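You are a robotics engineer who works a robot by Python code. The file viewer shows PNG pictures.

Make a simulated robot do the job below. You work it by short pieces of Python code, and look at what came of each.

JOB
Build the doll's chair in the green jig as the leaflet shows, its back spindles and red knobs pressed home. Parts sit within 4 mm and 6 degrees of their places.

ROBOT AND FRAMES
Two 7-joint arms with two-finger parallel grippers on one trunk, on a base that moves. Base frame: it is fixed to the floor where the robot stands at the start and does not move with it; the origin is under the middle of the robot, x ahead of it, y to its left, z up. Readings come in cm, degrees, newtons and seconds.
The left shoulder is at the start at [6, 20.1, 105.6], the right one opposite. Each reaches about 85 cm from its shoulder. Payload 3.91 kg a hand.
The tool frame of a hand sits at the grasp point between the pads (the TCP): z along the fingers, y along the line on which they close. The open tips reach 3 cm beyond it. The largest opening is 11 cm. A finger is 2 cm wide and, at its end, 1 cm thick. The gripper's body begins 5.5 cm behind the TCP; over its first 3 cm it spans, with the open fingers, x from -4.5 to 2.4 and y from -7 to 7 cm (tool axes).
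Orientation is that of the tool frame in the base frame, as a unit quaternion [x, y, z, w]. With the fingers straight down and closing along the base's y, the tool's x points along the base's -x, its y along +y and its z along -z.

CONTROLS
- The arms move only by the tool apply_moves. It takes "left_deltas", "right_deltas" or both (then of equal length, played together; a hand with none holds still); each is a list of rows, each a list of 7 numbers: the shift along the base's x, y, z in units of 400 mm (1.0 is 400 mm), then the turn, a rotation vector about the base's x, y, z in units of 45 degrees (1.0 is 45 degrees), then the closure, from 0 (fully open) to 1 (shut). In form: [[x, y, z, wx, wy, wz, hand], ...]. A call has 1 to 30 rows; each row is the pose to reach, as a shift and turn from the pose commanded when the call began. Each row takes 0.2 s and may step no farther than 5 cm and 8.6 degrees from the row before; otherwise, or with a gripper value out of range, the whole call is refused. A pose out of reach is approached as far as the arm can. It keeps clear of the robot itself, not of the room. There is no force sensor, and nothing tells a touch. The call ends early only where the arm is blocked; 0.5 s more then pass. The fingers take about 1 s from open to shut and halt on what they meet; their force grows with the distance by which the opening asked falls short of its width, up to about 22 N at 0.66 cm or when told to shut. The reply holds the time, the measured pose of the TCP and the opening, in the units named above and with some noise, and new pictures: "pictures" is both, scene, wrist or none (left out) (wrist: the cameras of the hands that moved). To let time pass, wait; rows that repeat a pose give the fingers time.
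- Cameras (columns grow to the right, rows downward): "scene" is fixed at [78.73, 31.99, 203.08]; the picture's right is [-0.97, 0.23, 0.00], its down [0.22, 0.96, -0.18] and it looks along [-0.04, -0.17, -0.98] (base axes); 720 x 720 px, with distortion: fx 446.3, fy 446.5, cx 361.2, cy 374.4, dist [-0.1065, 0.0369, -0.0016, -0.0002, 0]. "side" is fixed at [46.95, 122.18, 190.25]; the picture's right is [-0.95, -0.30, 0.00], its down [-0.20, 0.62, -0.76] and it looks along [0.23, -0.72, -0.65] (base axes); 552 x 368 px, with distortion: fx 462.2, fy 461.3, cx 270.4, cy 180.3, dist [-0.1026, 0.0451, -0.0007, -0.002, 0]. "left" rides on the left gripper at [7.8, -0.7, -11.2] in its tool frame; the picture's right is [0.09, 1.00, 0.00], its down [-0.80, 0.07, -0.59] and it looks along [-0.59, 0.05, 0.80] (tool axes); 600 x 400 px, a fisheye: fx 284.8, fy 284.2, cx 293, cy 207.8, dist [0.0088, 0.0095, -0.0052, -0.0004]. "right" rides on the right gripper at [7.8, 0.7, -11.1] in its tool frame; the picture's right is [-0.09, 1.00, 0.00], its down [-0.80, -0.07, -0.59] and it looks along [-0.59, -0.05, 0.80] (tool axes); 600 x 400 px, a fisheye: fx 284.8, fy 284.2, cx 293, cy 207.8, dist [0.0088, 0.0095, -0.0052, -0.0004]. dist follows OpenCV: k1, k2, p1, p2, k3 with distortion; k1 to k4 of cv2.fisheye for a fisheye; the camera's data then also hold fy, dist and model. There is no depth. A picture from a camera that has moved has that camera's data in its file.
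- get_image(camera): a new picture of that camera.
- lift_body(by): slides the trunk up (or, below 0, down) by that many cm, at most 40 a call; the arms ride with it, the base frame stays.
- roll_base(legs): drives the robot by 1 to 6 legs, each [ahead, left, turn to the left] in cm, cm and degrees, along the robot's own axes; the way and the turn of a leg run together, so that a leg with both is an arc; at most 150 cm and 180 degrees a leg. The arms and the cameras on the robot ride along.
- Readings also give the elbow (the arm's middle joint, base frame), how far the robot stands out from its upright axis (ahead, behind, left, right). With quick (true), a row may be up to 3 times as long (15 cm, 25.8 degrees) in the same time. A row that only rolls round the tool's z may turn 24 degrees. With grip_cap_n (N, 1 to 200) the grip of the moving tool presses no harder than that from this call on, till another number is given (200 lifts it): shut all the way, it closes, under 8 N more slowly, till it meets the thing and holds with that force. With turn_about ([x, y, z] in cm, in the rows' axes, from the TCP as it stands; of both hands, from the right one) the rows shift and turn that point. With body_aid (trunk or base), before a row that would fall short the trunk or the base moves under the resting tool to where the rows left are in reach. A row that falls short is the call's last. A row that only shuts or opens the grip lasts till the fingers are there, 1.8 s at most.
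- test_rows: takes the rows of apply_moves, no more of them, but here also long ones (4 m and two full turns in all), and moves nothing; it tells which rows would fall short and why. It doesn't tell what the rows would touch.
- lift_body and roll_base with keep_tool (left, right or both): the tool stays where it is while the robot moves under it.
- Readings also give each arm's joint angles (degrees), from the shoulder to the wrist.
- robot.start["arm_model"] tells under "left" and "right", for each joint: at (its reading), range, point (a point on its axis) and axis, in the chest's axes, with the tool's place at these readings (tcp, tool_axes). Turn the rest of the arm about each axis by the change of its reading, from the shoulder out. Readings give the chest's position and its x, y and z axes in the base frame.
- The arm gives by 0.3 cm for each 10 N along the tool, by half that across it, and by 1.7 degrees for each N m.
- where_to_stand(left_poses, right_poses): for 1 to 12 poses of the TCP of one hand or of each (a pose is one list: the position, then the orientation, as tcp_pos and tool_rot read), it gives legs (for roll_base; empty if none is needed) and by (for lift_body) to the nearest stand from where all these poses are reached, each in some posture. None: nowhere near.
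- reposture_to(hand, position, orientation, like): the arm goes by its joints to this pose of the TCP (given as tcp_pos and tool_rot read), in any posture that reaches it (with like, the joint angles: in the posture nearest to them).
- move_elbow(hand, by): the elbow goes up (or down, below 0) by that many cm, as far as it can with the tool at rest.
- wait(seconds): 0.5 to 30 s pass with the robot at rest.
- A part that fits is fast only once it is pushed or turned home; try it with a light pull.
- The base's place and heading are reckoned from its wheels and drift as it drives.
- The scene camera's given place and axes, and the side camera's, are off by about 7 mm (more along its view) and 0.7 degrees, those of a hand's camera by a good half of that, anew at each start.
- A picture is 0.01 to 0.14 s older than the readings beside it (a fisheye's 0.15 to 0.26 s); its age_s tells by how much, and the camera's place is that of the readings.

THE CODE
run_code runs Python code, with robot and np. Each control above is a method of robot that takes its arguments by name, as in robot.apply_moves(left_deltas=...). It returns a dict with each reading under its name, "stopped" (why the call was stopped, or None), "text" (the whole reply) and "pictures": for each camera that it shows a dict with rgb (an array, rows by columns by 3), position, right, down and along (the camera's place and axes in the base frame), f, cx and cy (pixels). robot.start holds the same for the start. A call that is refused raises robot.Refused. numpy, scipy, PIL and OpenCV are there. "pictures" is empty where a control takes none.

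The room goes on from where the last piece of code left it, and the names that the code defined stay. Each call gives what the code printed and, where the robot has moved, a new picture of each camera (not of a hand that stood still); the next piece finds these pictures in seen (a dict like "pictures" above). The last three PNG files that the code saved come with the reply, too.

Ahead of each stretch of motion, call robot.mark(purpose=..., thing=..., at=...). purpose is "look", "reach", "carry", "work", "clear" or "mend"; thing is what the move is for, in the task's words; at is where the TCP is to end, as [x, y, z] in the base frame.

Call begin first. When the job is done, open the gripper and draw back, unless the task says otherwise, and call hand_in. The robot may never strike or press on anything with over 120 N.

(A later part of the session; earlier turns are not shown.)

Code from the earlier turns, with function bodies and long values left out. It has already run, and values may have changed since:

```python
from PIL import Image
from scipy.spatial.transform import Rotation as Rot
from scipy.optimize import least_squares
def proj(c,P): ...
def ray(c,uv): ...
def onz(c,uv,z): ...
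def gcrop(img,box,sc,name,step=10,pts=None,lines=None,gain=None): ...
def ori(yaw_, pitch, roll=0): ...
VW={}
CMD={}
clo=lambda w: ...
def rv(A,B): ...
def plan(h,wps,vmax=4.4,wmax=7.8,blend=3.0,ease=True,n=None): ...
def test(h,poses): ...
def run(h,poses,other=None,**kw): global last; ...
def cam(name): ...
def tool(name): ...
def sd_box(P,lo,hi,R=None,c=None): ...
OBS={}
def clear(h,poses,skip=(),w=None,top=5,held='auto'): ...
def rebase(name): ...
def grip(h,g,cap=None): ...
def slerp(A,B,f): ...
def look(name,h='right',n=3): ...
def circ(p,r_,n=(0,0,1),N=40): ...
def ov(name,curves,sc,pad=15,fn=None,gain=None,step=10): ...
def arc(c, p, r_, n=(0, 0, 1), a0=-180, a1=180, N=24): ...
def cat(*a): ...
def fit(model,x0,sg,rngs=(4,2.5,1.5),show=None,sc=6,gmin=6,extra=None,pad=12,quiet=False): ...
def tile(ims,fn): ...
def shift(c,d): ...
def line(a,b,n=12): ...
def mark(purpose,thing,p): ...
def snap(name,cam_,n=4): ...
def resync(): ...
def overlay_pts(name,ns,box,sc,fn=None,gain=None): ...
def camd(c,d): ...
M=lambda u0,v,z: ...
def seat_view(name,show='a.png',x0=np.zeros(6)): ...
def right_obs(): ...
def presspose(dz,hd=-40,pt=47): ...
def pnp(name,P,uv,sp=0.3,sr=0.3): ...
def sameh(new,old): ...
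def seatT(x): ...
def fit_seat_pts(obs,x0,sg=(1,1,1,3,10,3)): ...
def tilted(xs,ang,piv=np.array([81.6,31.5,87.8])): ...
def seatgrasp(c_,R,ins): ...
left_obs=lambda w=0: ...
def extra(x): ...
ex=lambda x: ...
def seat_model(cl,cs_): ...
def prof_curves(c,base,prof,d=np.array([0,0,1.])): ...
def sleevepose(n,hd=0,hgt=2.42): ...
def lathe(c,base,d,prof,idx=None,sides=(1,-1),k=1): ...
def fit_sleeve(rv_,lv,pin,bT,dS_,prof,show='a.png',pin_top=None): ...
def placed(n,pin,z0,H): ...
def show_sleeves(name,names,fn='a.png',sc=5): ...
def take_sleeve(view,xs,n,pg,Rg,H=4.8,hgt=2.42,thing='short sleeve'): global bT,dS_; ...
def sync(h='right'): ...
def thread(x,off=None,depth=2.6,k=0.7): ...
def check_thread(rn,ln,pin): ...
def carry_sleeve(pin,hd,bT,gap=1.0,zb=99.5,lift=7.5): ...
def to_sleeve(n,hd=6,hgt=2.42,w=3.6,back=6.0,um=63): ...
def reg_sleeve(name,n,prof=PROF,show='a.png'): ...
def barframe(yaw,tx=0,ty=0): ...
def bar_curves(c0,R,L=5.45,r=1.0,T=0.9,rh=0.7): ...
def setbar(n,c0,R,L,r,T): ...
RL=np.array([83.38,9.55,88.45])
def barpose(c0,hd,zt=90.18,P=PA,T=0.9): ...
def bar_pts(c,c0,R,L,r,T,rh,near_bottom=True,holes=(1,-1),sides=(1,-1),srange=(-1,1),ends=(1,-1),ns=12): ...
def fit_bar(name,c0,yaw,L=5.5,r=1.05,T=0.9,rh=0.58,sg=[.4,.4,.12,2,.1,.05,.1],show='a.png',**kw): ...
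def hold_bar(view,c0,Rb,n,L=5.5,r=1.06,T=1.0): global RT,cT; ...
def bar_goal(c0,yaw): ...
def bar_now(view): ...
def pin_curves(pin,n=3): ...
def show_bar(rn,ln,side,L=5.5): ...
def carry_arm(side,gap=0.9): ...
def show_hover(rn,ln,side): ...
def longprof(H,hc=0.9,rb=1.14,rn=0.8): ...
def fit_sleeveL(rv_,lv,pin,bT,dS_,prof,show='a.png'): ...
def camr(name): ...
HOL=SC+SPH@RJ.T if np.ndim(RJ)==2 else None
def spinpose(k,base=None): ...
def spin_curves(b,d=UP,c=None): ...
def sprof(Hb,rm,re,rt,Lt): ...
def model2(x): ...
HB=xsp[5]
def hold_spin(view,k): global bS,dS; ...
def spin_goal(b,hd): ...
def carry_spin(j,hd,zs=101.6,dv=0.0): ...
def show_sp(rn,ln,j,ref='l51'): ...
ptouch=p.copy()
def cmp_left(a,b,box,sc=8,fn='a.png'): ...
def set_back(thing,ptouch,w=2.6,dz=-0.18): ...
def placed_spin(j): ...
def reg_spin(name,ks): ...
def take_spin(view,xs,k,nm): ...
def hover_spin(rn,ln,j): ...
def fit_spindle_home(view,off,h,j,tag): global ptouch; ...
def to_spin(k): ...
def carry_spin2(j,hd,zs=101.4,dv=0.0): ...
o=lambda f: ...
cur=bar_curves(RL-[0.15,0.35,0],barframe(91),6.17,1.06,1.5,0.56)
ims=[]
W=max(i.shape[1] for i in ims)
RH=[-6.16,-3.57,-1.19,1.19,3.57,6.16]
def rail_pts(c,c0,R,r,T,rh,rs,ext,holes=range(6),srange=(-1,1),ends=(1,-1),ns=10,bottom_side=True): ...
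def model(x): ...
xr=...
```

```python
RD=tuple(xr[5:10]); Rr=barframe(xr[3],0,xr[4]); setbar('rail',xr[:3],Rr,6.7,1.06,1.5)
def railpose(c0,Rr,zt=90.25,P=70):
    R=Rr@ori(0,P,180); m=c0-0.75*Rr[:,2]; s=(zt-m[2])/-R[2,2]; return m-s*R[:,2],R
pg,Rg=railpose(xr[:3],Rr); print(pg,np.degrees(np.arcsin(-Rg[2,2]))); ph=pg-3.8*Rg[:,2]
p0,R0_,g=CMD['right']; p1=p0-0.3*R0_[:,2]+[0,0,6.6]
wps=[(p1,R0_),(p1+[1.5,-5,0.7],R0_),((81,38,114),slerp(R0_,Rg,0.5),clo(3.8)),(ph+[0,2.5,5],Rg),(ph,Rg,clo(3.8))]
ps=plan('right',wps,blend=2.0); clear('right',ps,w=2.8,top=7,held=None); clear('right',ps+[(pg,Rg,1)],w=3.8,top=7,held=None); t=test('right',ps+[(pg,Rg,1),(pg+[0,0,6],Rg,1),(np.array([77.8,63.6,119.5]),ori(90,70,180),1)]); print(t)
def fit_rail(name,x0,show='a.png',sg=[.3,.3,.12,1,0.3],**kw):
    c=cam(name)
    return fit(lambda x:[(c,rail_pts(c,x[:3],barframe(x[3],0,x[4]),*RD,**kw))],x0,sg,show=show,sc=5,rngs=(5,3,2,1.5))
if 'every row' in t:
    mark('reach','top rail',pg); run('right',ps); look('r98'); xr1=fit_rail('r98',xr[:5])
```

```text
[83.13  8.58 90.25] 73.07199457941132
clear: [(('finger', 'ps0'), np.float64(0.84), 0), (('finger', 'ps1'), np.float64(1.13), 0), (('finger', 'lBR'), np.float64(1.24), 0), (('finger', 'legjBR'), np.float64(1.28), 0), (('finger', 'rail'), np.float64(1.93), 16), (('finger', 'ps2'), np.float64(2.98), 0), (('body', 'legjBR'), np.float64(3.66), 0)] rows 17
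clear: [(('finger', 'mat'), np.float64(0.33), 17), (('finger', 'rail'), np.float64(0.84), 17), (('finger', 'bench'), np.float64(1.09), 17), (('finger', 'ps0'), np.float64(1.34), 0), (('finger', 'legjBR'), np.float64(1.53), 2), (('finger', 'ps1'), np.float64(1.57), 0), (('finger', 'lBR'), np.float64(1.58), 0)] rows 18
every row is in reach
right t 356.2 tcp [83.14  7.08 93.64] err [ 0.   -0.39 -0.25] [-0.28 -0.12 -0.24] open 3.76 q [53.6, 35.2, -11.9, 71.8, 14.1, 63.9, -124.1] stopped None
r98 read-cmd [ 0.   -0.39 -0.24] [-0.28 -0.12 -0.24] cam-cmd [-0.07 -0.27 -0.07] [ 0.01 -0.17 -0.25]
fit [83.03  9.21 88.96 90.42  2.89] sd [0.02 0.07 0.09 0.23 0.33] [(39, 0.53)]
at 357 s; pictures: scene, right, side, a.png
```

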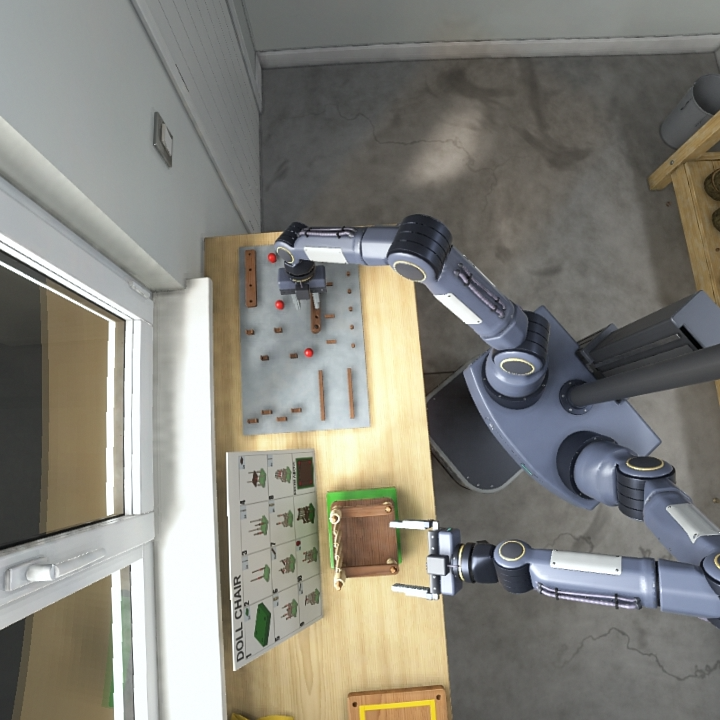

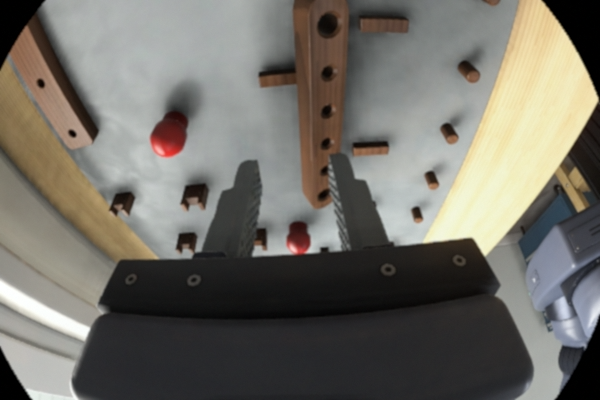

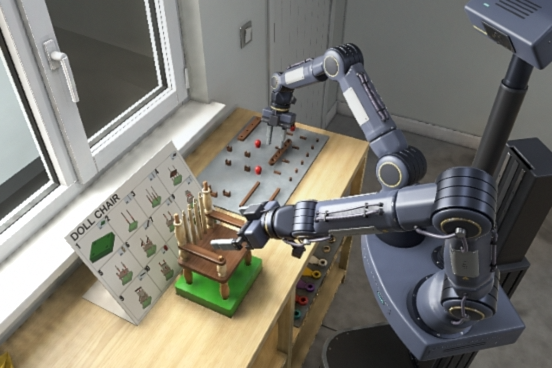

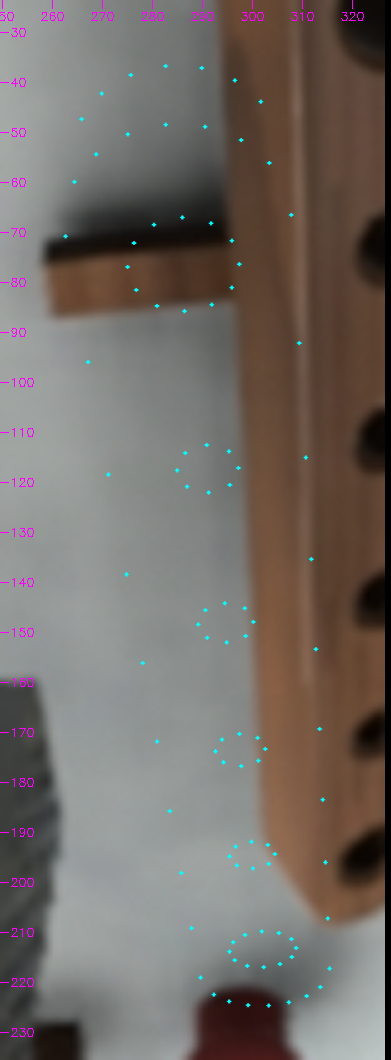

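```python
snap('S19','scene',8); snap('D5','side',8); snap('r98b','right',6)
tile([gcrop(VW['S18']['rgb'],(262,240,345,365),6,None),gcrop(VW['S19']['rgb'],(262,240,345,365),6,None)],'a.png')
tile([gcrop(VW['r98b']['rgb'],(250,0,420,260),4,None,gain=0.7),gcrop(VW['D5']['rgb'],(245,115,305,180),10,None)],'b.png')
print(np.array([p for p,_,_ in ps[-6:]]).round(2))
```

```text
[[ 82.22  22.07 105.41]
 [ 82.5   18.29 103.37]
 [ 82.79  14.51 101.33]
 [ 83.07  10.82  99.21]
 [ 83.14   8.43  95.81]
 [ 83.14   7.47  93.89]]
at 357 s; pictures: a.png, b.png
```

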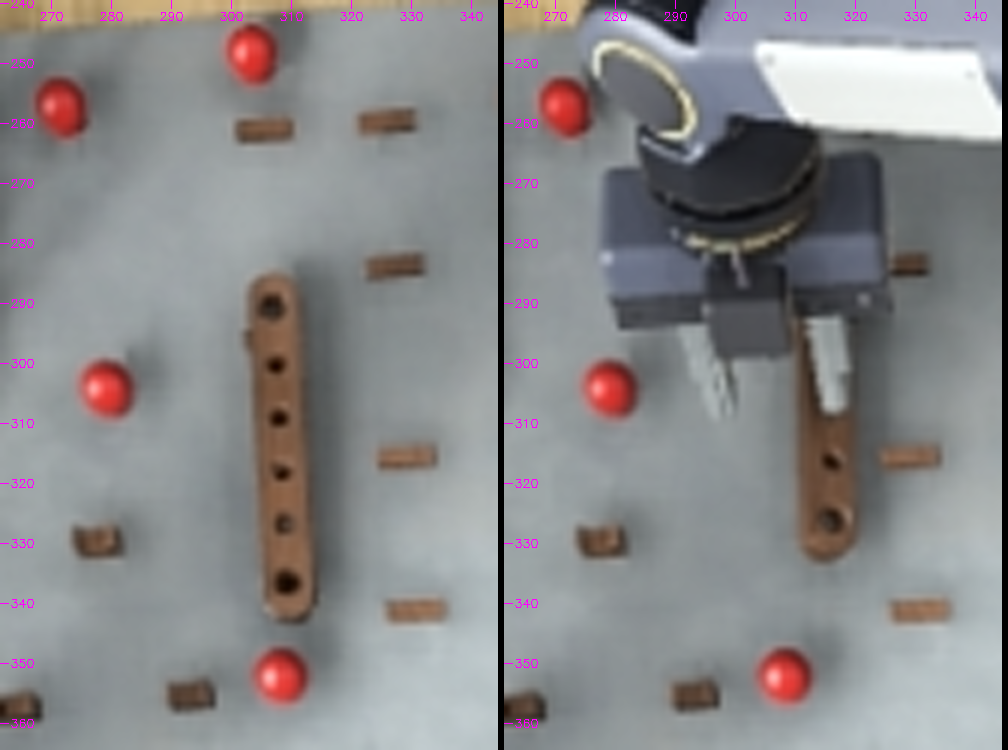

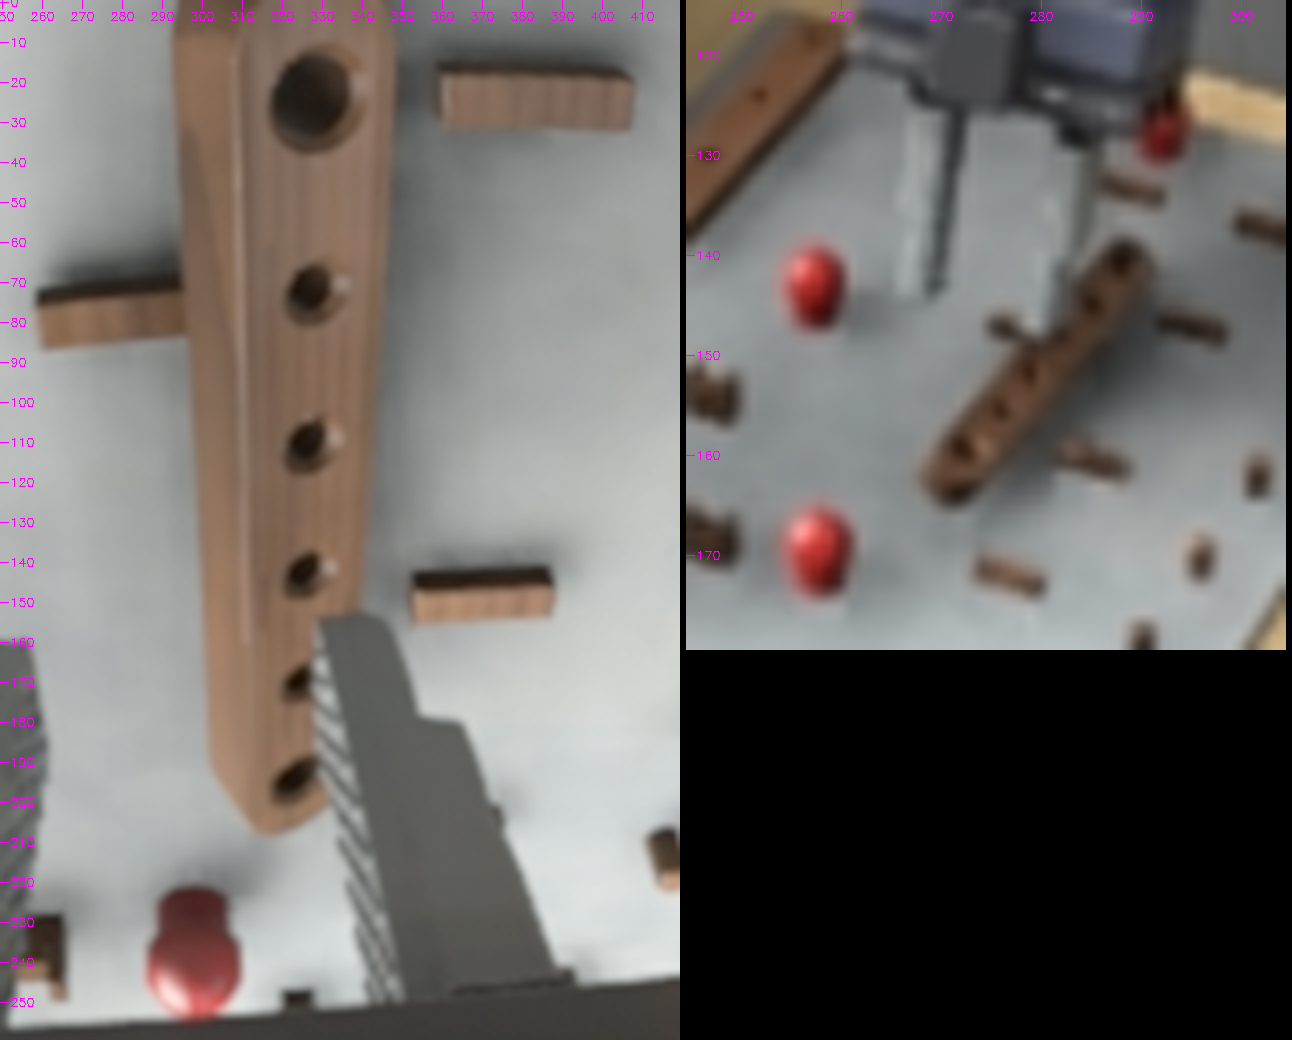

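```python
c=cam('r98b'); uvh=np.array([(327.3,25),(327.3,73),(326,110.5),(325,143),(323.7,170),(322.3,194)])
def rf(x): return barframe(x[3])@Rot.from_euler('y',x[4],degrees=True).as_matrix()@Rot.from_euler('x',x[5],degrees=True).as_matrix()
def res(x):
    R=rf(x); P=np.array([x[:3]+R@[h,0,-0.1] for h in RH]); return np.r_[(proj(c,P)-uvh).ravel(),(x[5]+20)/10,(x[2]-88.5)/0.2]
so=least_squares(res,[81.2,6.5,88.5,90,0,-20]); print(so.x,so.fun.round(1))
def fit_rail6(name,x0,show='a.png',sg=[.3,.3,.2,1,1.5,6],extra=None,**kw):
    c=cam(name)
    return fit(lambda x:[(c,rail_pts(c,x[:3],rf(x),*RD,**kw))],x0,sg,show=show,sc=4,rngs=(5,3,2,1.5),extra=extra)
xr1=fit_rail6('r98b',so.x,srange=(-1,0.25),ends=(),ns=14)
R=rf(xr1); print(R,[(xr1[:3]+R@[s*6.7,t*1.06,-1.47]).round(2) for s in(1,-1) for t in(1,-1)])
```

```text
[ 81.1    6.93  88.55  88.18  -0.58 -20.08] [ 0.4  0.2 -0.4 -0.2 -0.1  0.1 -0.2 -0.3  0.  -0.2  0.3  0.3 -0.   0.3]
fit [ 81.05   6.79  88.69  88.47  -0.47 -28.55] sd [0.01 0.03 0.05 0.09 0.31 0.45] [(96, 0.25)]
[[ 0.03 -0.88 -0.48]
 [ 1.    0.03  0.01]
 [ 0.01 -0.48  0.88]] [array([81.  , 13.5 , 86.95]), array([82.86, 13.45, 87.96]), array([80.64,  0.11, 86.84]), array([82.5 ,  0.05, 87.85])]
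at 357 s; pictures: a.png
```

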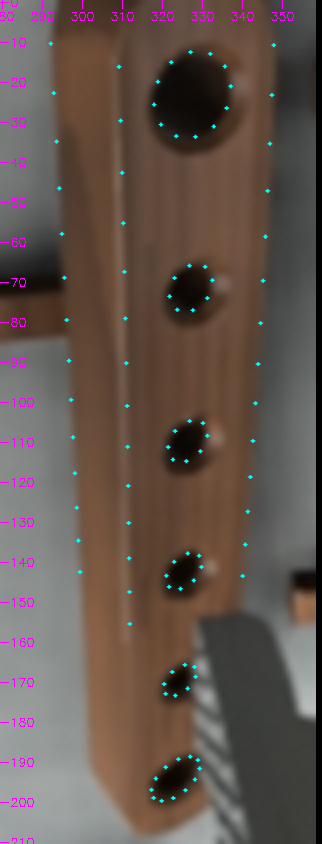

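```python
c=cam('r98b')
for nm,uv in dict(rail_sup_far=(259,76.5),rail_sup_far2=(260.5,86.5),a_near0=(359.5,20.5),a_near1=(359.8,31.5),a_near_end=(407,21.5),b0=(353,147),b1=(353.5,155),b_end=(387.5,146)).items(): print(nm,onz(c,uv,87.4).round(2))
c=camr('r63')
for nm,uv in dict(other0=(363.5,190),other1=(400,189.5),other2=(402,198),other3=(364,200)).items(): print(nm,onz(c,uv,87.4).round(2))
gcrop(c['rgb'],(350,175,415,210),10,'a.png'); print(tool('r98b'))
```

```text
rail_sup_far [[84.63  3.76 87.4 ]]
rail_sup_far2 [[84.64  4.41 87.4 ]]
a_near0 [[79.21  0.84 87.4 ]]
a_near1 [[79.17  1.45 87.4 ]]
a_near_end [[76.68  0.78 87.4 ]]
b0 [[79.12  9.55 87.4 ]]
b1 [[79.03 10.31 87.4 ]]
b_end [[76.65  9.59 87.4 ]]
other0 [[81.98 -4.98 87.4 ]]
other1 [[84.48 -5.18 87.4 ]]
other2 [[84.89 -6.23 87.4 ]]
other3 [[82.17 -6.17 87.4 ]]
(array([83.11,  7.14, 93.73]), array([[ 0.  , -1.  ,  0.  ],
       [-0.96, -0.  ,  0.29],
       [-0.29, -0.  , -0.96]]))
at 357 s; pictures: a.png
```

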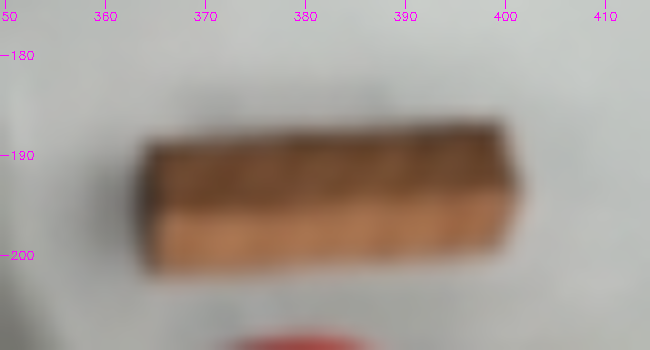

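```python
rebase('r98b'); OBS['rail']=lambda P,c0=xr1[:3].copy(),R=rf(xr1):sd_box(P,(-7.75,-1.06,-1.47),(7.75,1.06,0),R,c0)
OBS['sups']=lambda P:np.min([sd_box(P,(82.1,3.75,86.7),(84.65,4.45,87.5)),sd_box(P,(76.6,0.8,86.7),(79.2,1.5,87.5)),sd_box(P,(76.6,9.55,86.7),(79.15,10.3,87.5))],0)
Rg=ori(89,70,180); pg=np.array([80.42,5.9,90.22])
ps=plan('right',[(pg+[0,-0.2,3.1],Rg,clo(6.0))],vmax=1.8)
sv=list(CMD['right']); CMD['right']=list(ps[-1]); ps2=[(pg+[0,0,dz],Rg,clo(6.0)) for dz in(2.6,1.4,0.4,0)]; clear('right',ps2,w=6.0,top=5,held=None); CMD['right']=sv
clear('right',ps,top=4,held=None); print(test('right',ps+ps2))
mark('mend','top rail',pg); run('right',ps+ps2); look('r99')
xr2=fit_rail6('r99',xr1,srange=(-1,0.3),ends=(-1,),ns=14,holes=range(5))
```

```text
clear: [(('finger', 'mat'), np.float64(0.3), 3), (('finger', 'rail'), np.float64(0.74), 3), (('finger', 'bench'), np.float64(1.06), 3), (('finger', 'sups'), np.float64(1.23), 3), (('finger', 'stubs'), np.float64(3.66), 3)] rows 4
clear: [(('finger', 'rail'), np.float64(1.75), 0), (('finger', 'sups'), np.float64(2.95), 2), (('finger', 'mat'), np.float64(3.4), 2), (('finger', 'k3'), np.float64(3.87), 0)] rows 3
every row is in reach
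right t 358.6 tcp [80.5   6.06 90.15] err [ 0.08  0.16 -0.07] [-0.15  0.09  0.01] open 5.96 q [58.9, 36.8, -10.1, 75.9, 17.5, 60.6, -129.7] stopped None
r99 read-cmd [ 0.07  0.15 -0.08] [-0.15  0.09  0.01] cam-cmd [ 0.    0.29 -0.04] [0.07 0.13 0.02]
fit [ 81.06   6.89  88.57  88.63  -0.23 -28.54] sd [0.01 0.02 0.02 0.09 0.23 0.39] [(97, 0.23)]
at 359 s; pictures: scene, right, side, a.png
```

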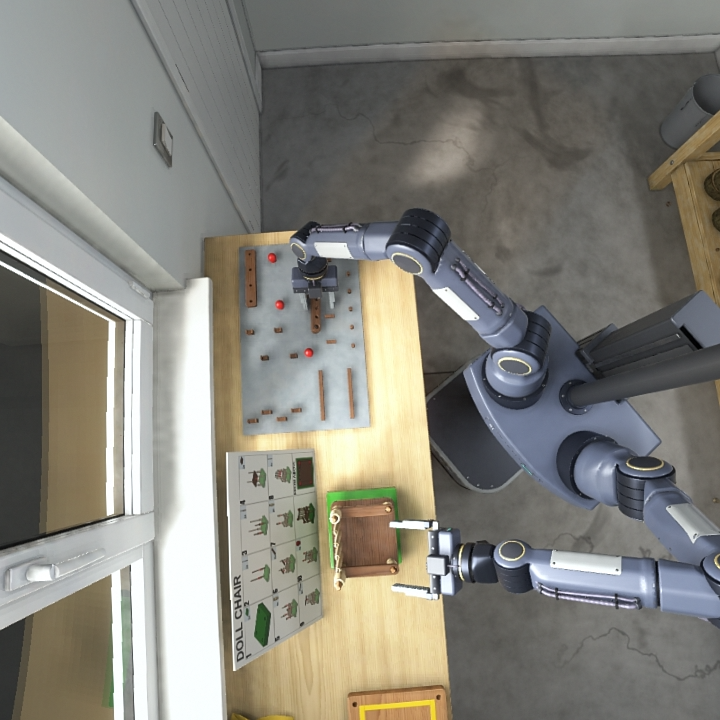

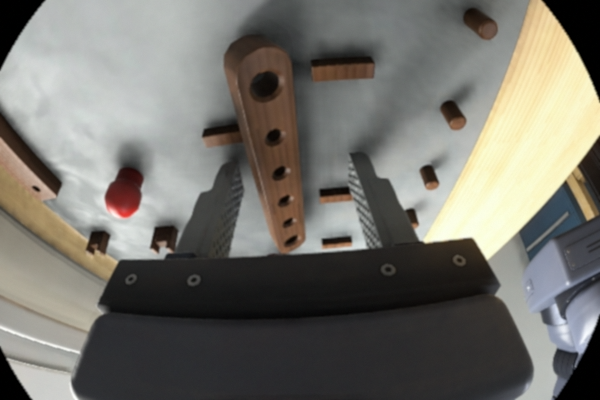

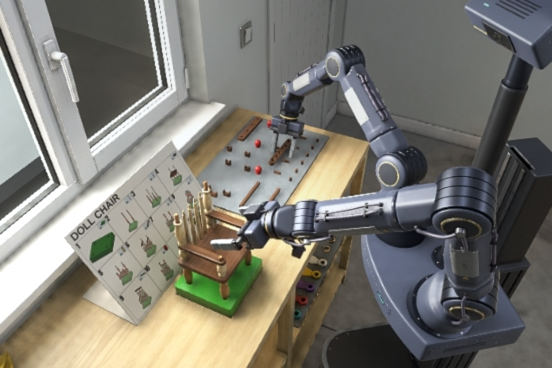

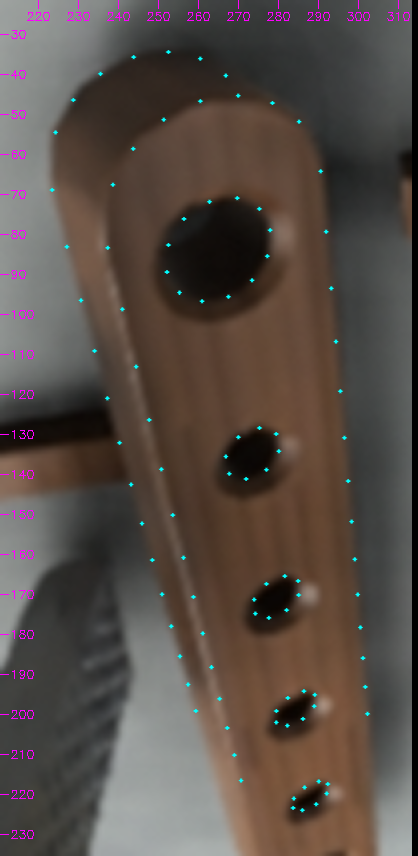

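```python
p,R,_=CMD['right']
run('right',[(p+[-0.03*i,0,0.02*i],R,clo(w)) for i,w in enumerate((5.0,4.2,3.4,2.9,2.5))]); look('r100')
gcrop(VW['r100']['rgb'],(215,20,385,260),4,'a.png',gain=0.7);
```

```text
right t 361.1 tcp [80.42  5.96 90.25] err [ 0.12  0.06 -0.05] [-0.22  0.15  0.1 ] open 2.45 q [58.9, 36.6, -10.0, 76.2, 17.5, 60.4, -129.8] stopped None
r100 read-cmd [ 0.13  0.07 -0.06] [-0.22  0.15  0.1 ] cam-cmd [-0.03  0.36 -0.13] [0.03 0.12 0.07]
at 362 s; pictures: scene, right, side, a.png
```

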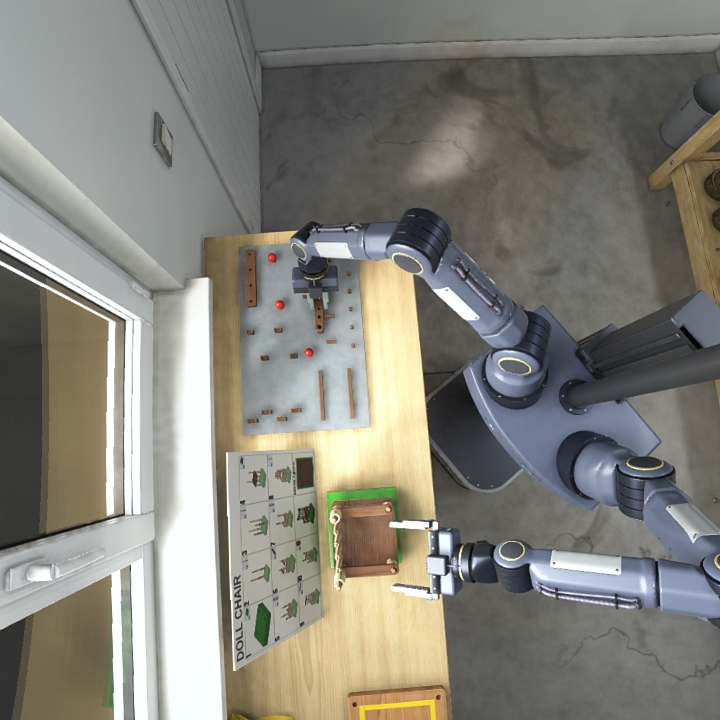

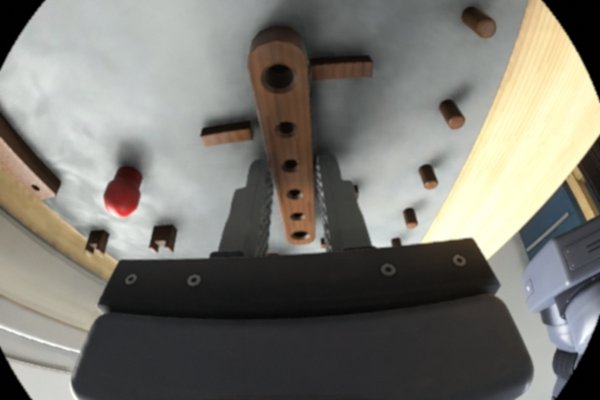

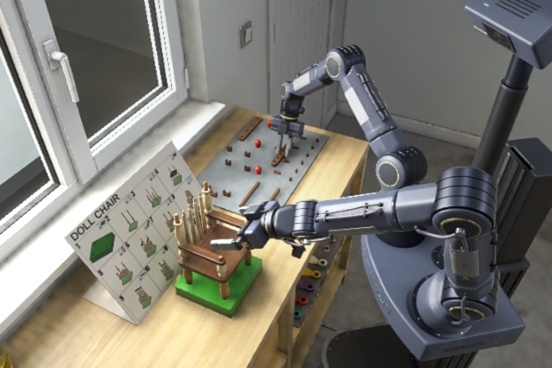

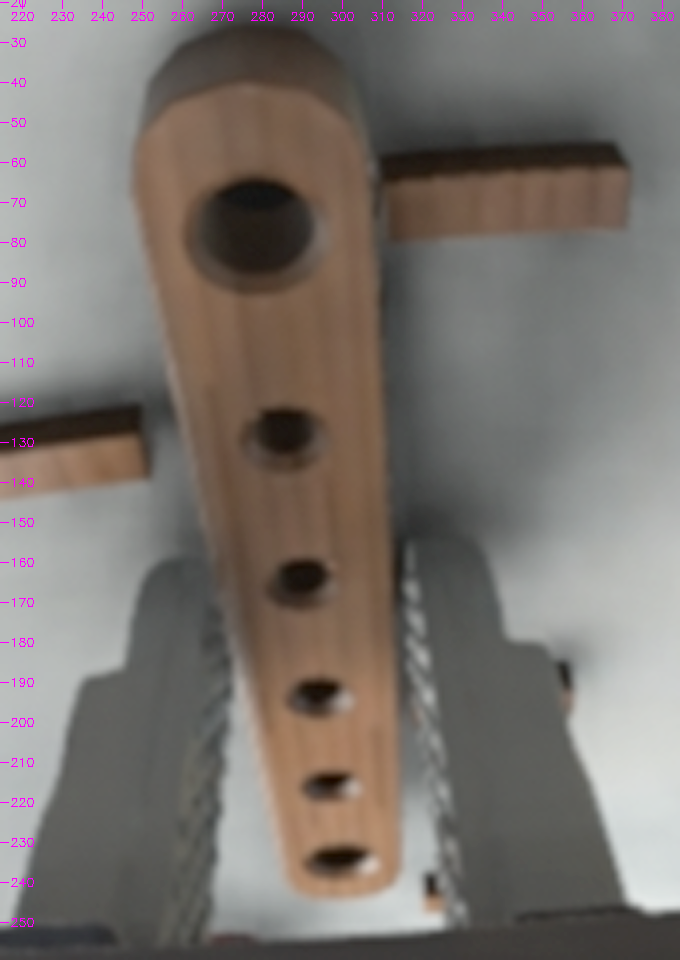

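```python
mark('reach','top rail',CMD['right'][0]); grip('right',1.0); look('r101')
xr3=fit_rail6('r101',[80.38,6.9,88.25,89,0,0],sg=[.3,.3,.1,1,0.5,1],srange=(-1,-0.15),ends=(1,-1),ns=10)
```

```text
right t 362.4 tcp [80.21  6.09 90.23] err [-0.09  0.19 -0.07] [-0.14  0.23  0.11] open 2.18 q [58.8, 36.5, -10.0, 76.5, 17.4, 60.3, -129.7] stopped None
r101 read-cmd [-0.09  0.18 -0.07] [-0.14  0.23  0.11] cam-cmd [-0.09  0.38 -0.06] [ 0.02  0.07 -0.05]
fit [80.23  6.77 88.35 89.58  0.1  -0.19] sd [0.01 0.02 0.02 0.1  0.14 0.77] [(93, 0.39)]
at 363 s; pictures: scene, side, a.png
```

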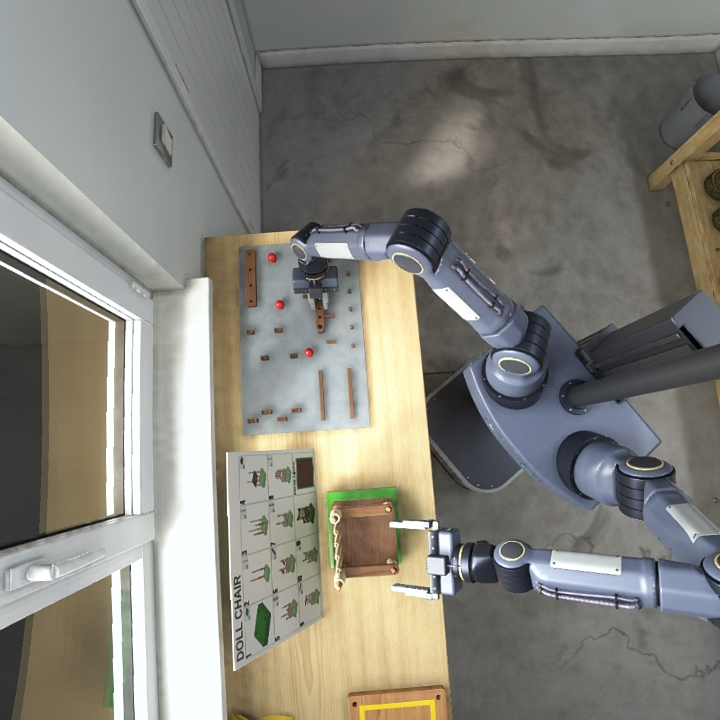

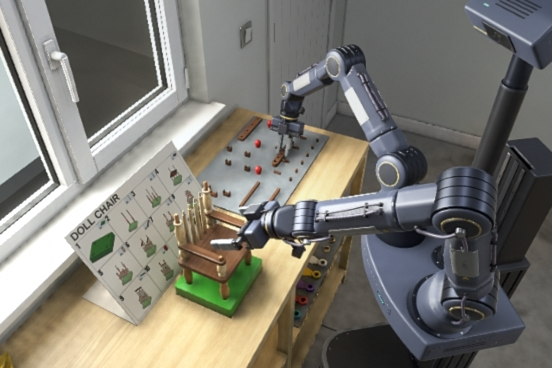

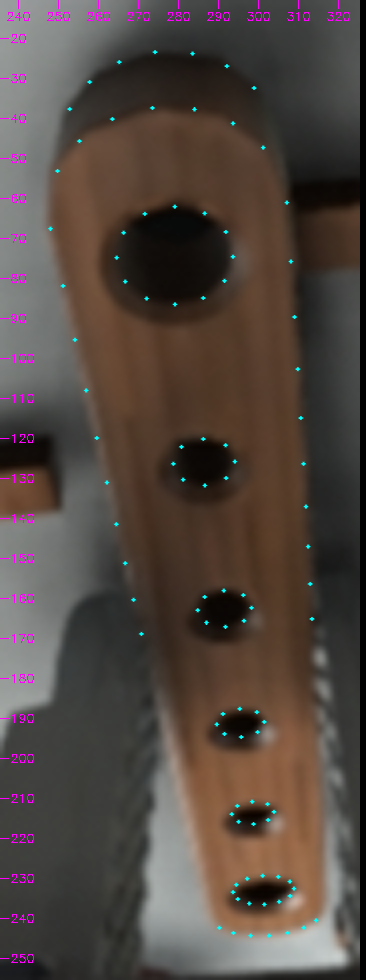

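```python
hold_bar('r101',xr3[:3],barframe(xr3[3],0,xr3[4]),'rail',L=6.7,T=1.5); rebase('r101')
cRail=np.array([77.76,64.62,115.45+0.9+1.47]); ph,Rp=bar_goal(cRail,90.6); p0,R0g=CMD['right'][:2]
wps=[(p0+[0,0,4.5],R0g),(p0+[0,5,13],R0g),((78.6,40,ph[2]+1.0),Rp),(ph+[0,-5,1.4],Rp),(ph,Rp)]
ps=plan('right',wps,blend=2.0); clear('right',ps[1:],w=2.2,top=6); pe=ph+[0,0,114.35-cRail[2]]; t=test('right',ps+[(pe,Rp,1)]); print(t)
def rail_curves(c0,Rb):
    return bar_curves(c0,Rb,6.69,1.06,1.47,0.01)[:2]+[circ(c0+Rb@[h,0,0],0.55 if abs(h)>6 else 0.35,Rb[:,2]) for h in RH]
def show_rail(rn,ln):
    c0,Rb=bar_now(rn); print(c0,rv(Rb,barframe(90.6)))
    cur=rail_curves(c0,Rb)+sum([pin_curves(n,1) for n in('FL','FR','BR','BL')],[])+[circ(h+[0,0,HB+1.35],0.2) for h in HOL]
    _=ov(rn,cur,4,fn='b.png',gain=0.8); gcrop(VW[ln]['rgb'],(175,170,365,262),7,'a.png',gain=0.7); return c0,Rb
if 'every row' in t:
    mark('carry','top rail',pe); run('right',ps); look('r102'); snap('l62','left',8); c0,Rb=show_rail('r102','l62')
```

```text
clear: [(('held', 'legjBL'), np.float64(1.23), 16), (('held', 'legjBR'), np.float64(1.24), 16), (('held', 'ps0'), np.float64(2.21), 16), (('held', 'ps3'), np.float64(2.21), 16), (('held', 'ps1'), np.float64(2.21), 16), (('held', 'ps2'), np.float64(2.22), 16)] rows 17
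every row is in reach
right t 367.6 tcp [ 77.99  63.91 119.83] err [ 0.25 -0.11  0.13] [ 0.05  0.02 -0.04] open 2.18 q [-9.4, 41.3, 6.2, 46.9, -10.2, 81.6, -42.0] stopped None
r102 read-cmd [ 0.25 -0.11  0.12] [ 0.03  0.18 -0.01] cam-cmd [0.17 0.17 0.08] [ 0.21 -0.07 -0.11]
[ 77.97  64.65 117.92] [ 0.12  0.06 -0.06]
at 368 s; pictures: scene, right, side, b.png, a.png
```

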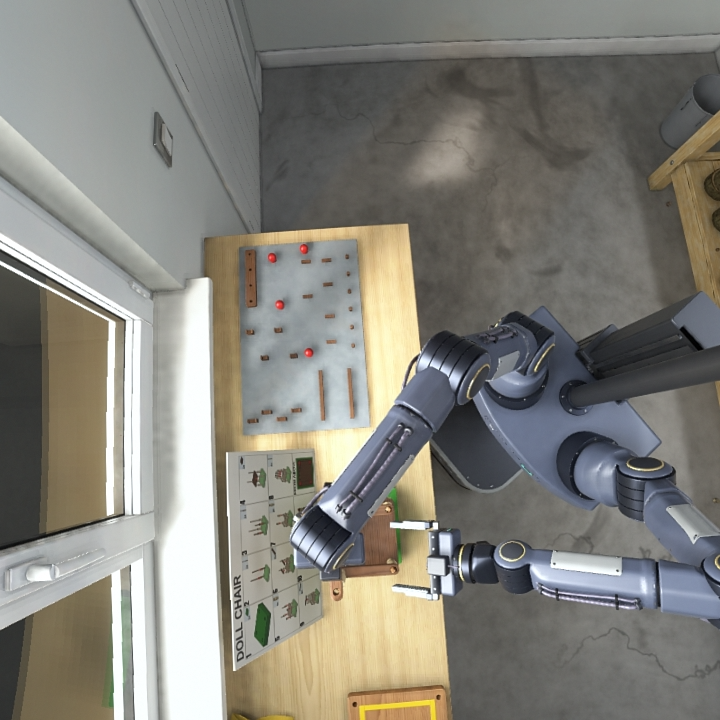

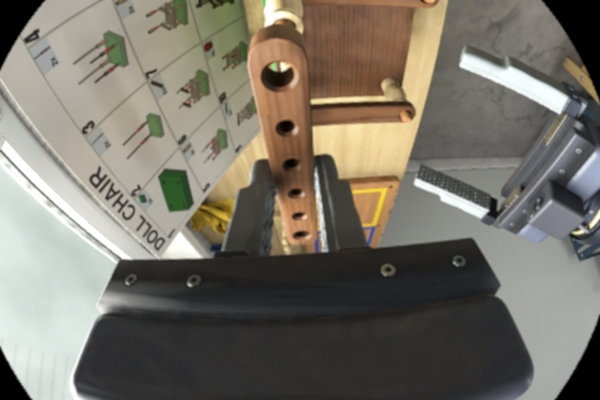

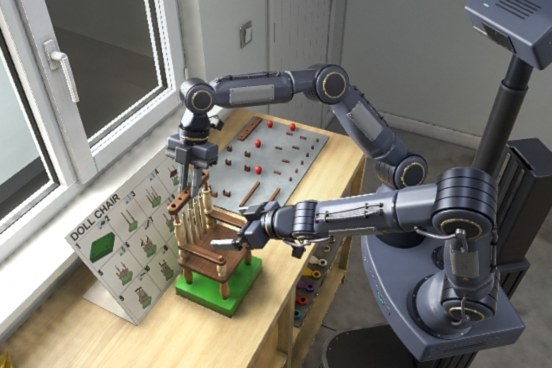

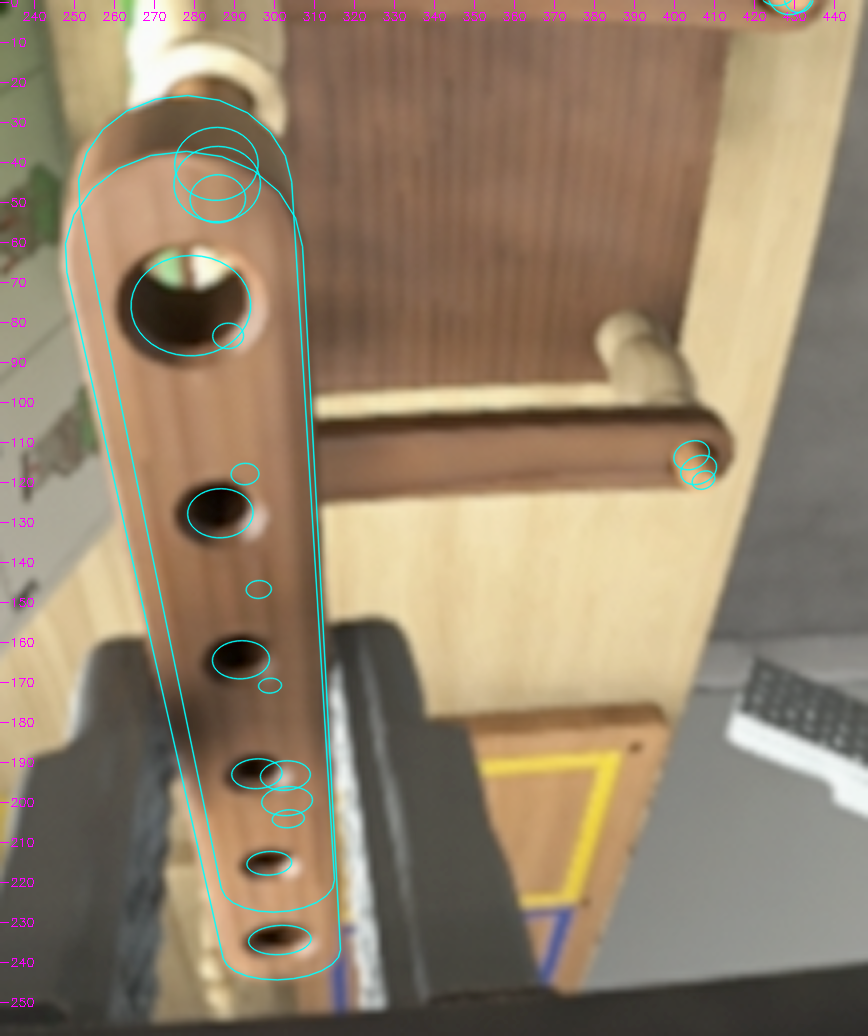

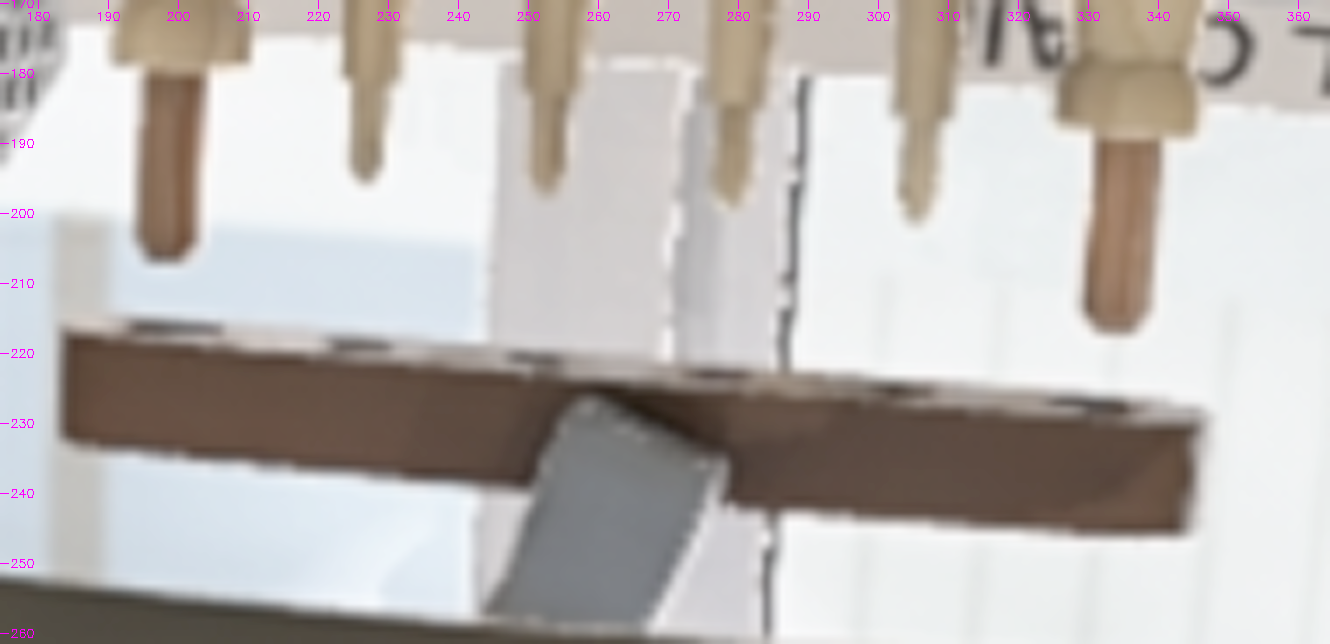

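```python
cl=sameh('l62','l50')
def onu(c,uv,u):
    v=ray(c,uv); t=(u-c['position'][0])/v[:,0]; return c['position']+v*t[:,None]
hs=np.array([(199.5,216.5),(225.7,218.8),(251.2,220.8),(277.3,223),(303.7,225.3),(330.5,227.5)])
pg_=np.array([(198.2,206.5),(226.8,195.5),(252.7,197.3),(279,199.3),(305.3,201.5),(333.8,217)])
Hh=onu(cl,hs,77.95); Pp=onu(cl,pg_,77.76); print(Hh.round(2)); print(Pp.round(2)); print((Hh-Pp).round(2))
gcrop(VW['l62']['rgb'],(180,185,240,238),14,'a.png',gain=1.3); gcrop(VW['l62']['rgb'],(292,195,352,248),14,'b.png',gain=1.3);
```

```text
[[ 77.95  58.17 116.35]
 [ 77.95  60.73 116.36]
 [ 77.95  63.12 116.36]
 [ 77.95  65.52 116.39]
 [ 77.95  67.94 116.43]
 [ 77.95  70.42 116.46]]
[[ 77.76  58.06 115.39]
 [ 77.76  60.76 114.19]
 [ 77.76  63.16 114.19]
 [ 77.76  65.54 114.2 ]
 [ 77.76  67.9  114.23]
 [ 77.76  70.6  115.45]]
[[ 0.19  0.1   0.96]
 [ 0.19 -0.04  2.17]
 [ 0.19 -0.03  2.17]
 [ 0.19 -0.01  2.18]
 [ 0.19  0.04  2.2 ]
 [ 0.19 -0.19  1.01]]
at 368 s; pictures: a.png, b.png
```

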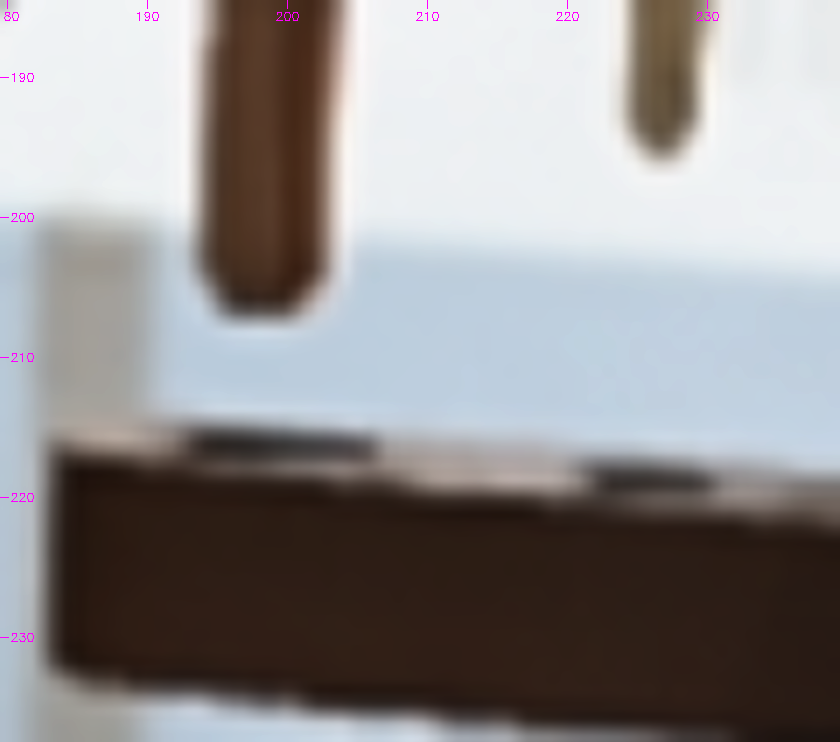

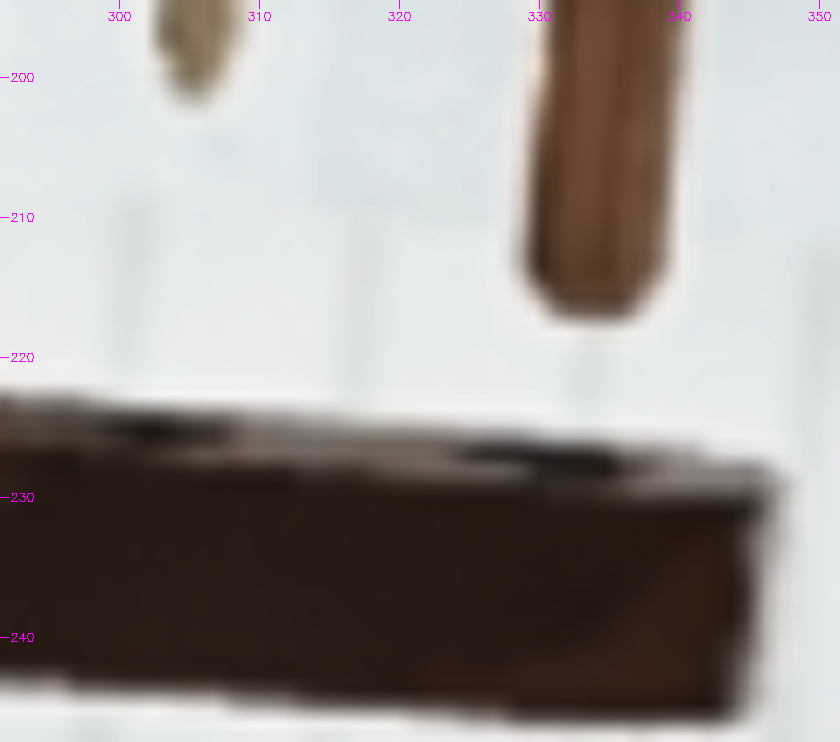

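```python
rebase('r102'); p,R,_=CMD['right']; goal=p+[-0.19,0.03,0]
run('right',[(goal+[0,0,-0.3],R,1.0),(goal+[0,0,-0.6],R,1.0)]); snap('tmp','right',2); pm,Rm=tool('tmp'); e=pm-goal; print('left over',e)
if np.hypot(*e[:2])<0.25:
    d=-0.5*e*[1,1,0]
    run('right',[(goal+d+[0,0,-dz],R,1.0) for dz in(0.9,1.2,1.5,1.85)])
look('r103'); snap('l63','left',6); c0,Rb=show_rail('r103','l63')
```

```text
right t 368.8 tcp [ 77.8   63.87 119.1 ] err [ 0.03 -0.21 -0.1 ] [-0.08 -0.04  0.02] open 2.18 q [-9.2, 40.8, 6.2, 48.7, -10.2, 80.2, -42.0] stopped None
left over [ 0.01 -0.16 -0.71]
right t 369.9 tcp [ 77.82  64.08 117.82] err [ 0.06 -0.09 -0.13] [-0.16  0.07 -0.13] open 2.18 q [-8.7, 40.7, 6.2, 51.4, -10.1, 77.7, -42.1] stopped None
r103 read-cmd [ 0.06 -0.1  -0.11] [-0.16  0.07 -0.13] cam-cmd [ 0.01 -0.09 -0.07] [ 0.05 -0.12 -0.04]
[ 77.81  64.67 115.98] [ 0.07  0.03 -0.14]
at 370 s; pictures: scene, right, side, b.png, a.png
```

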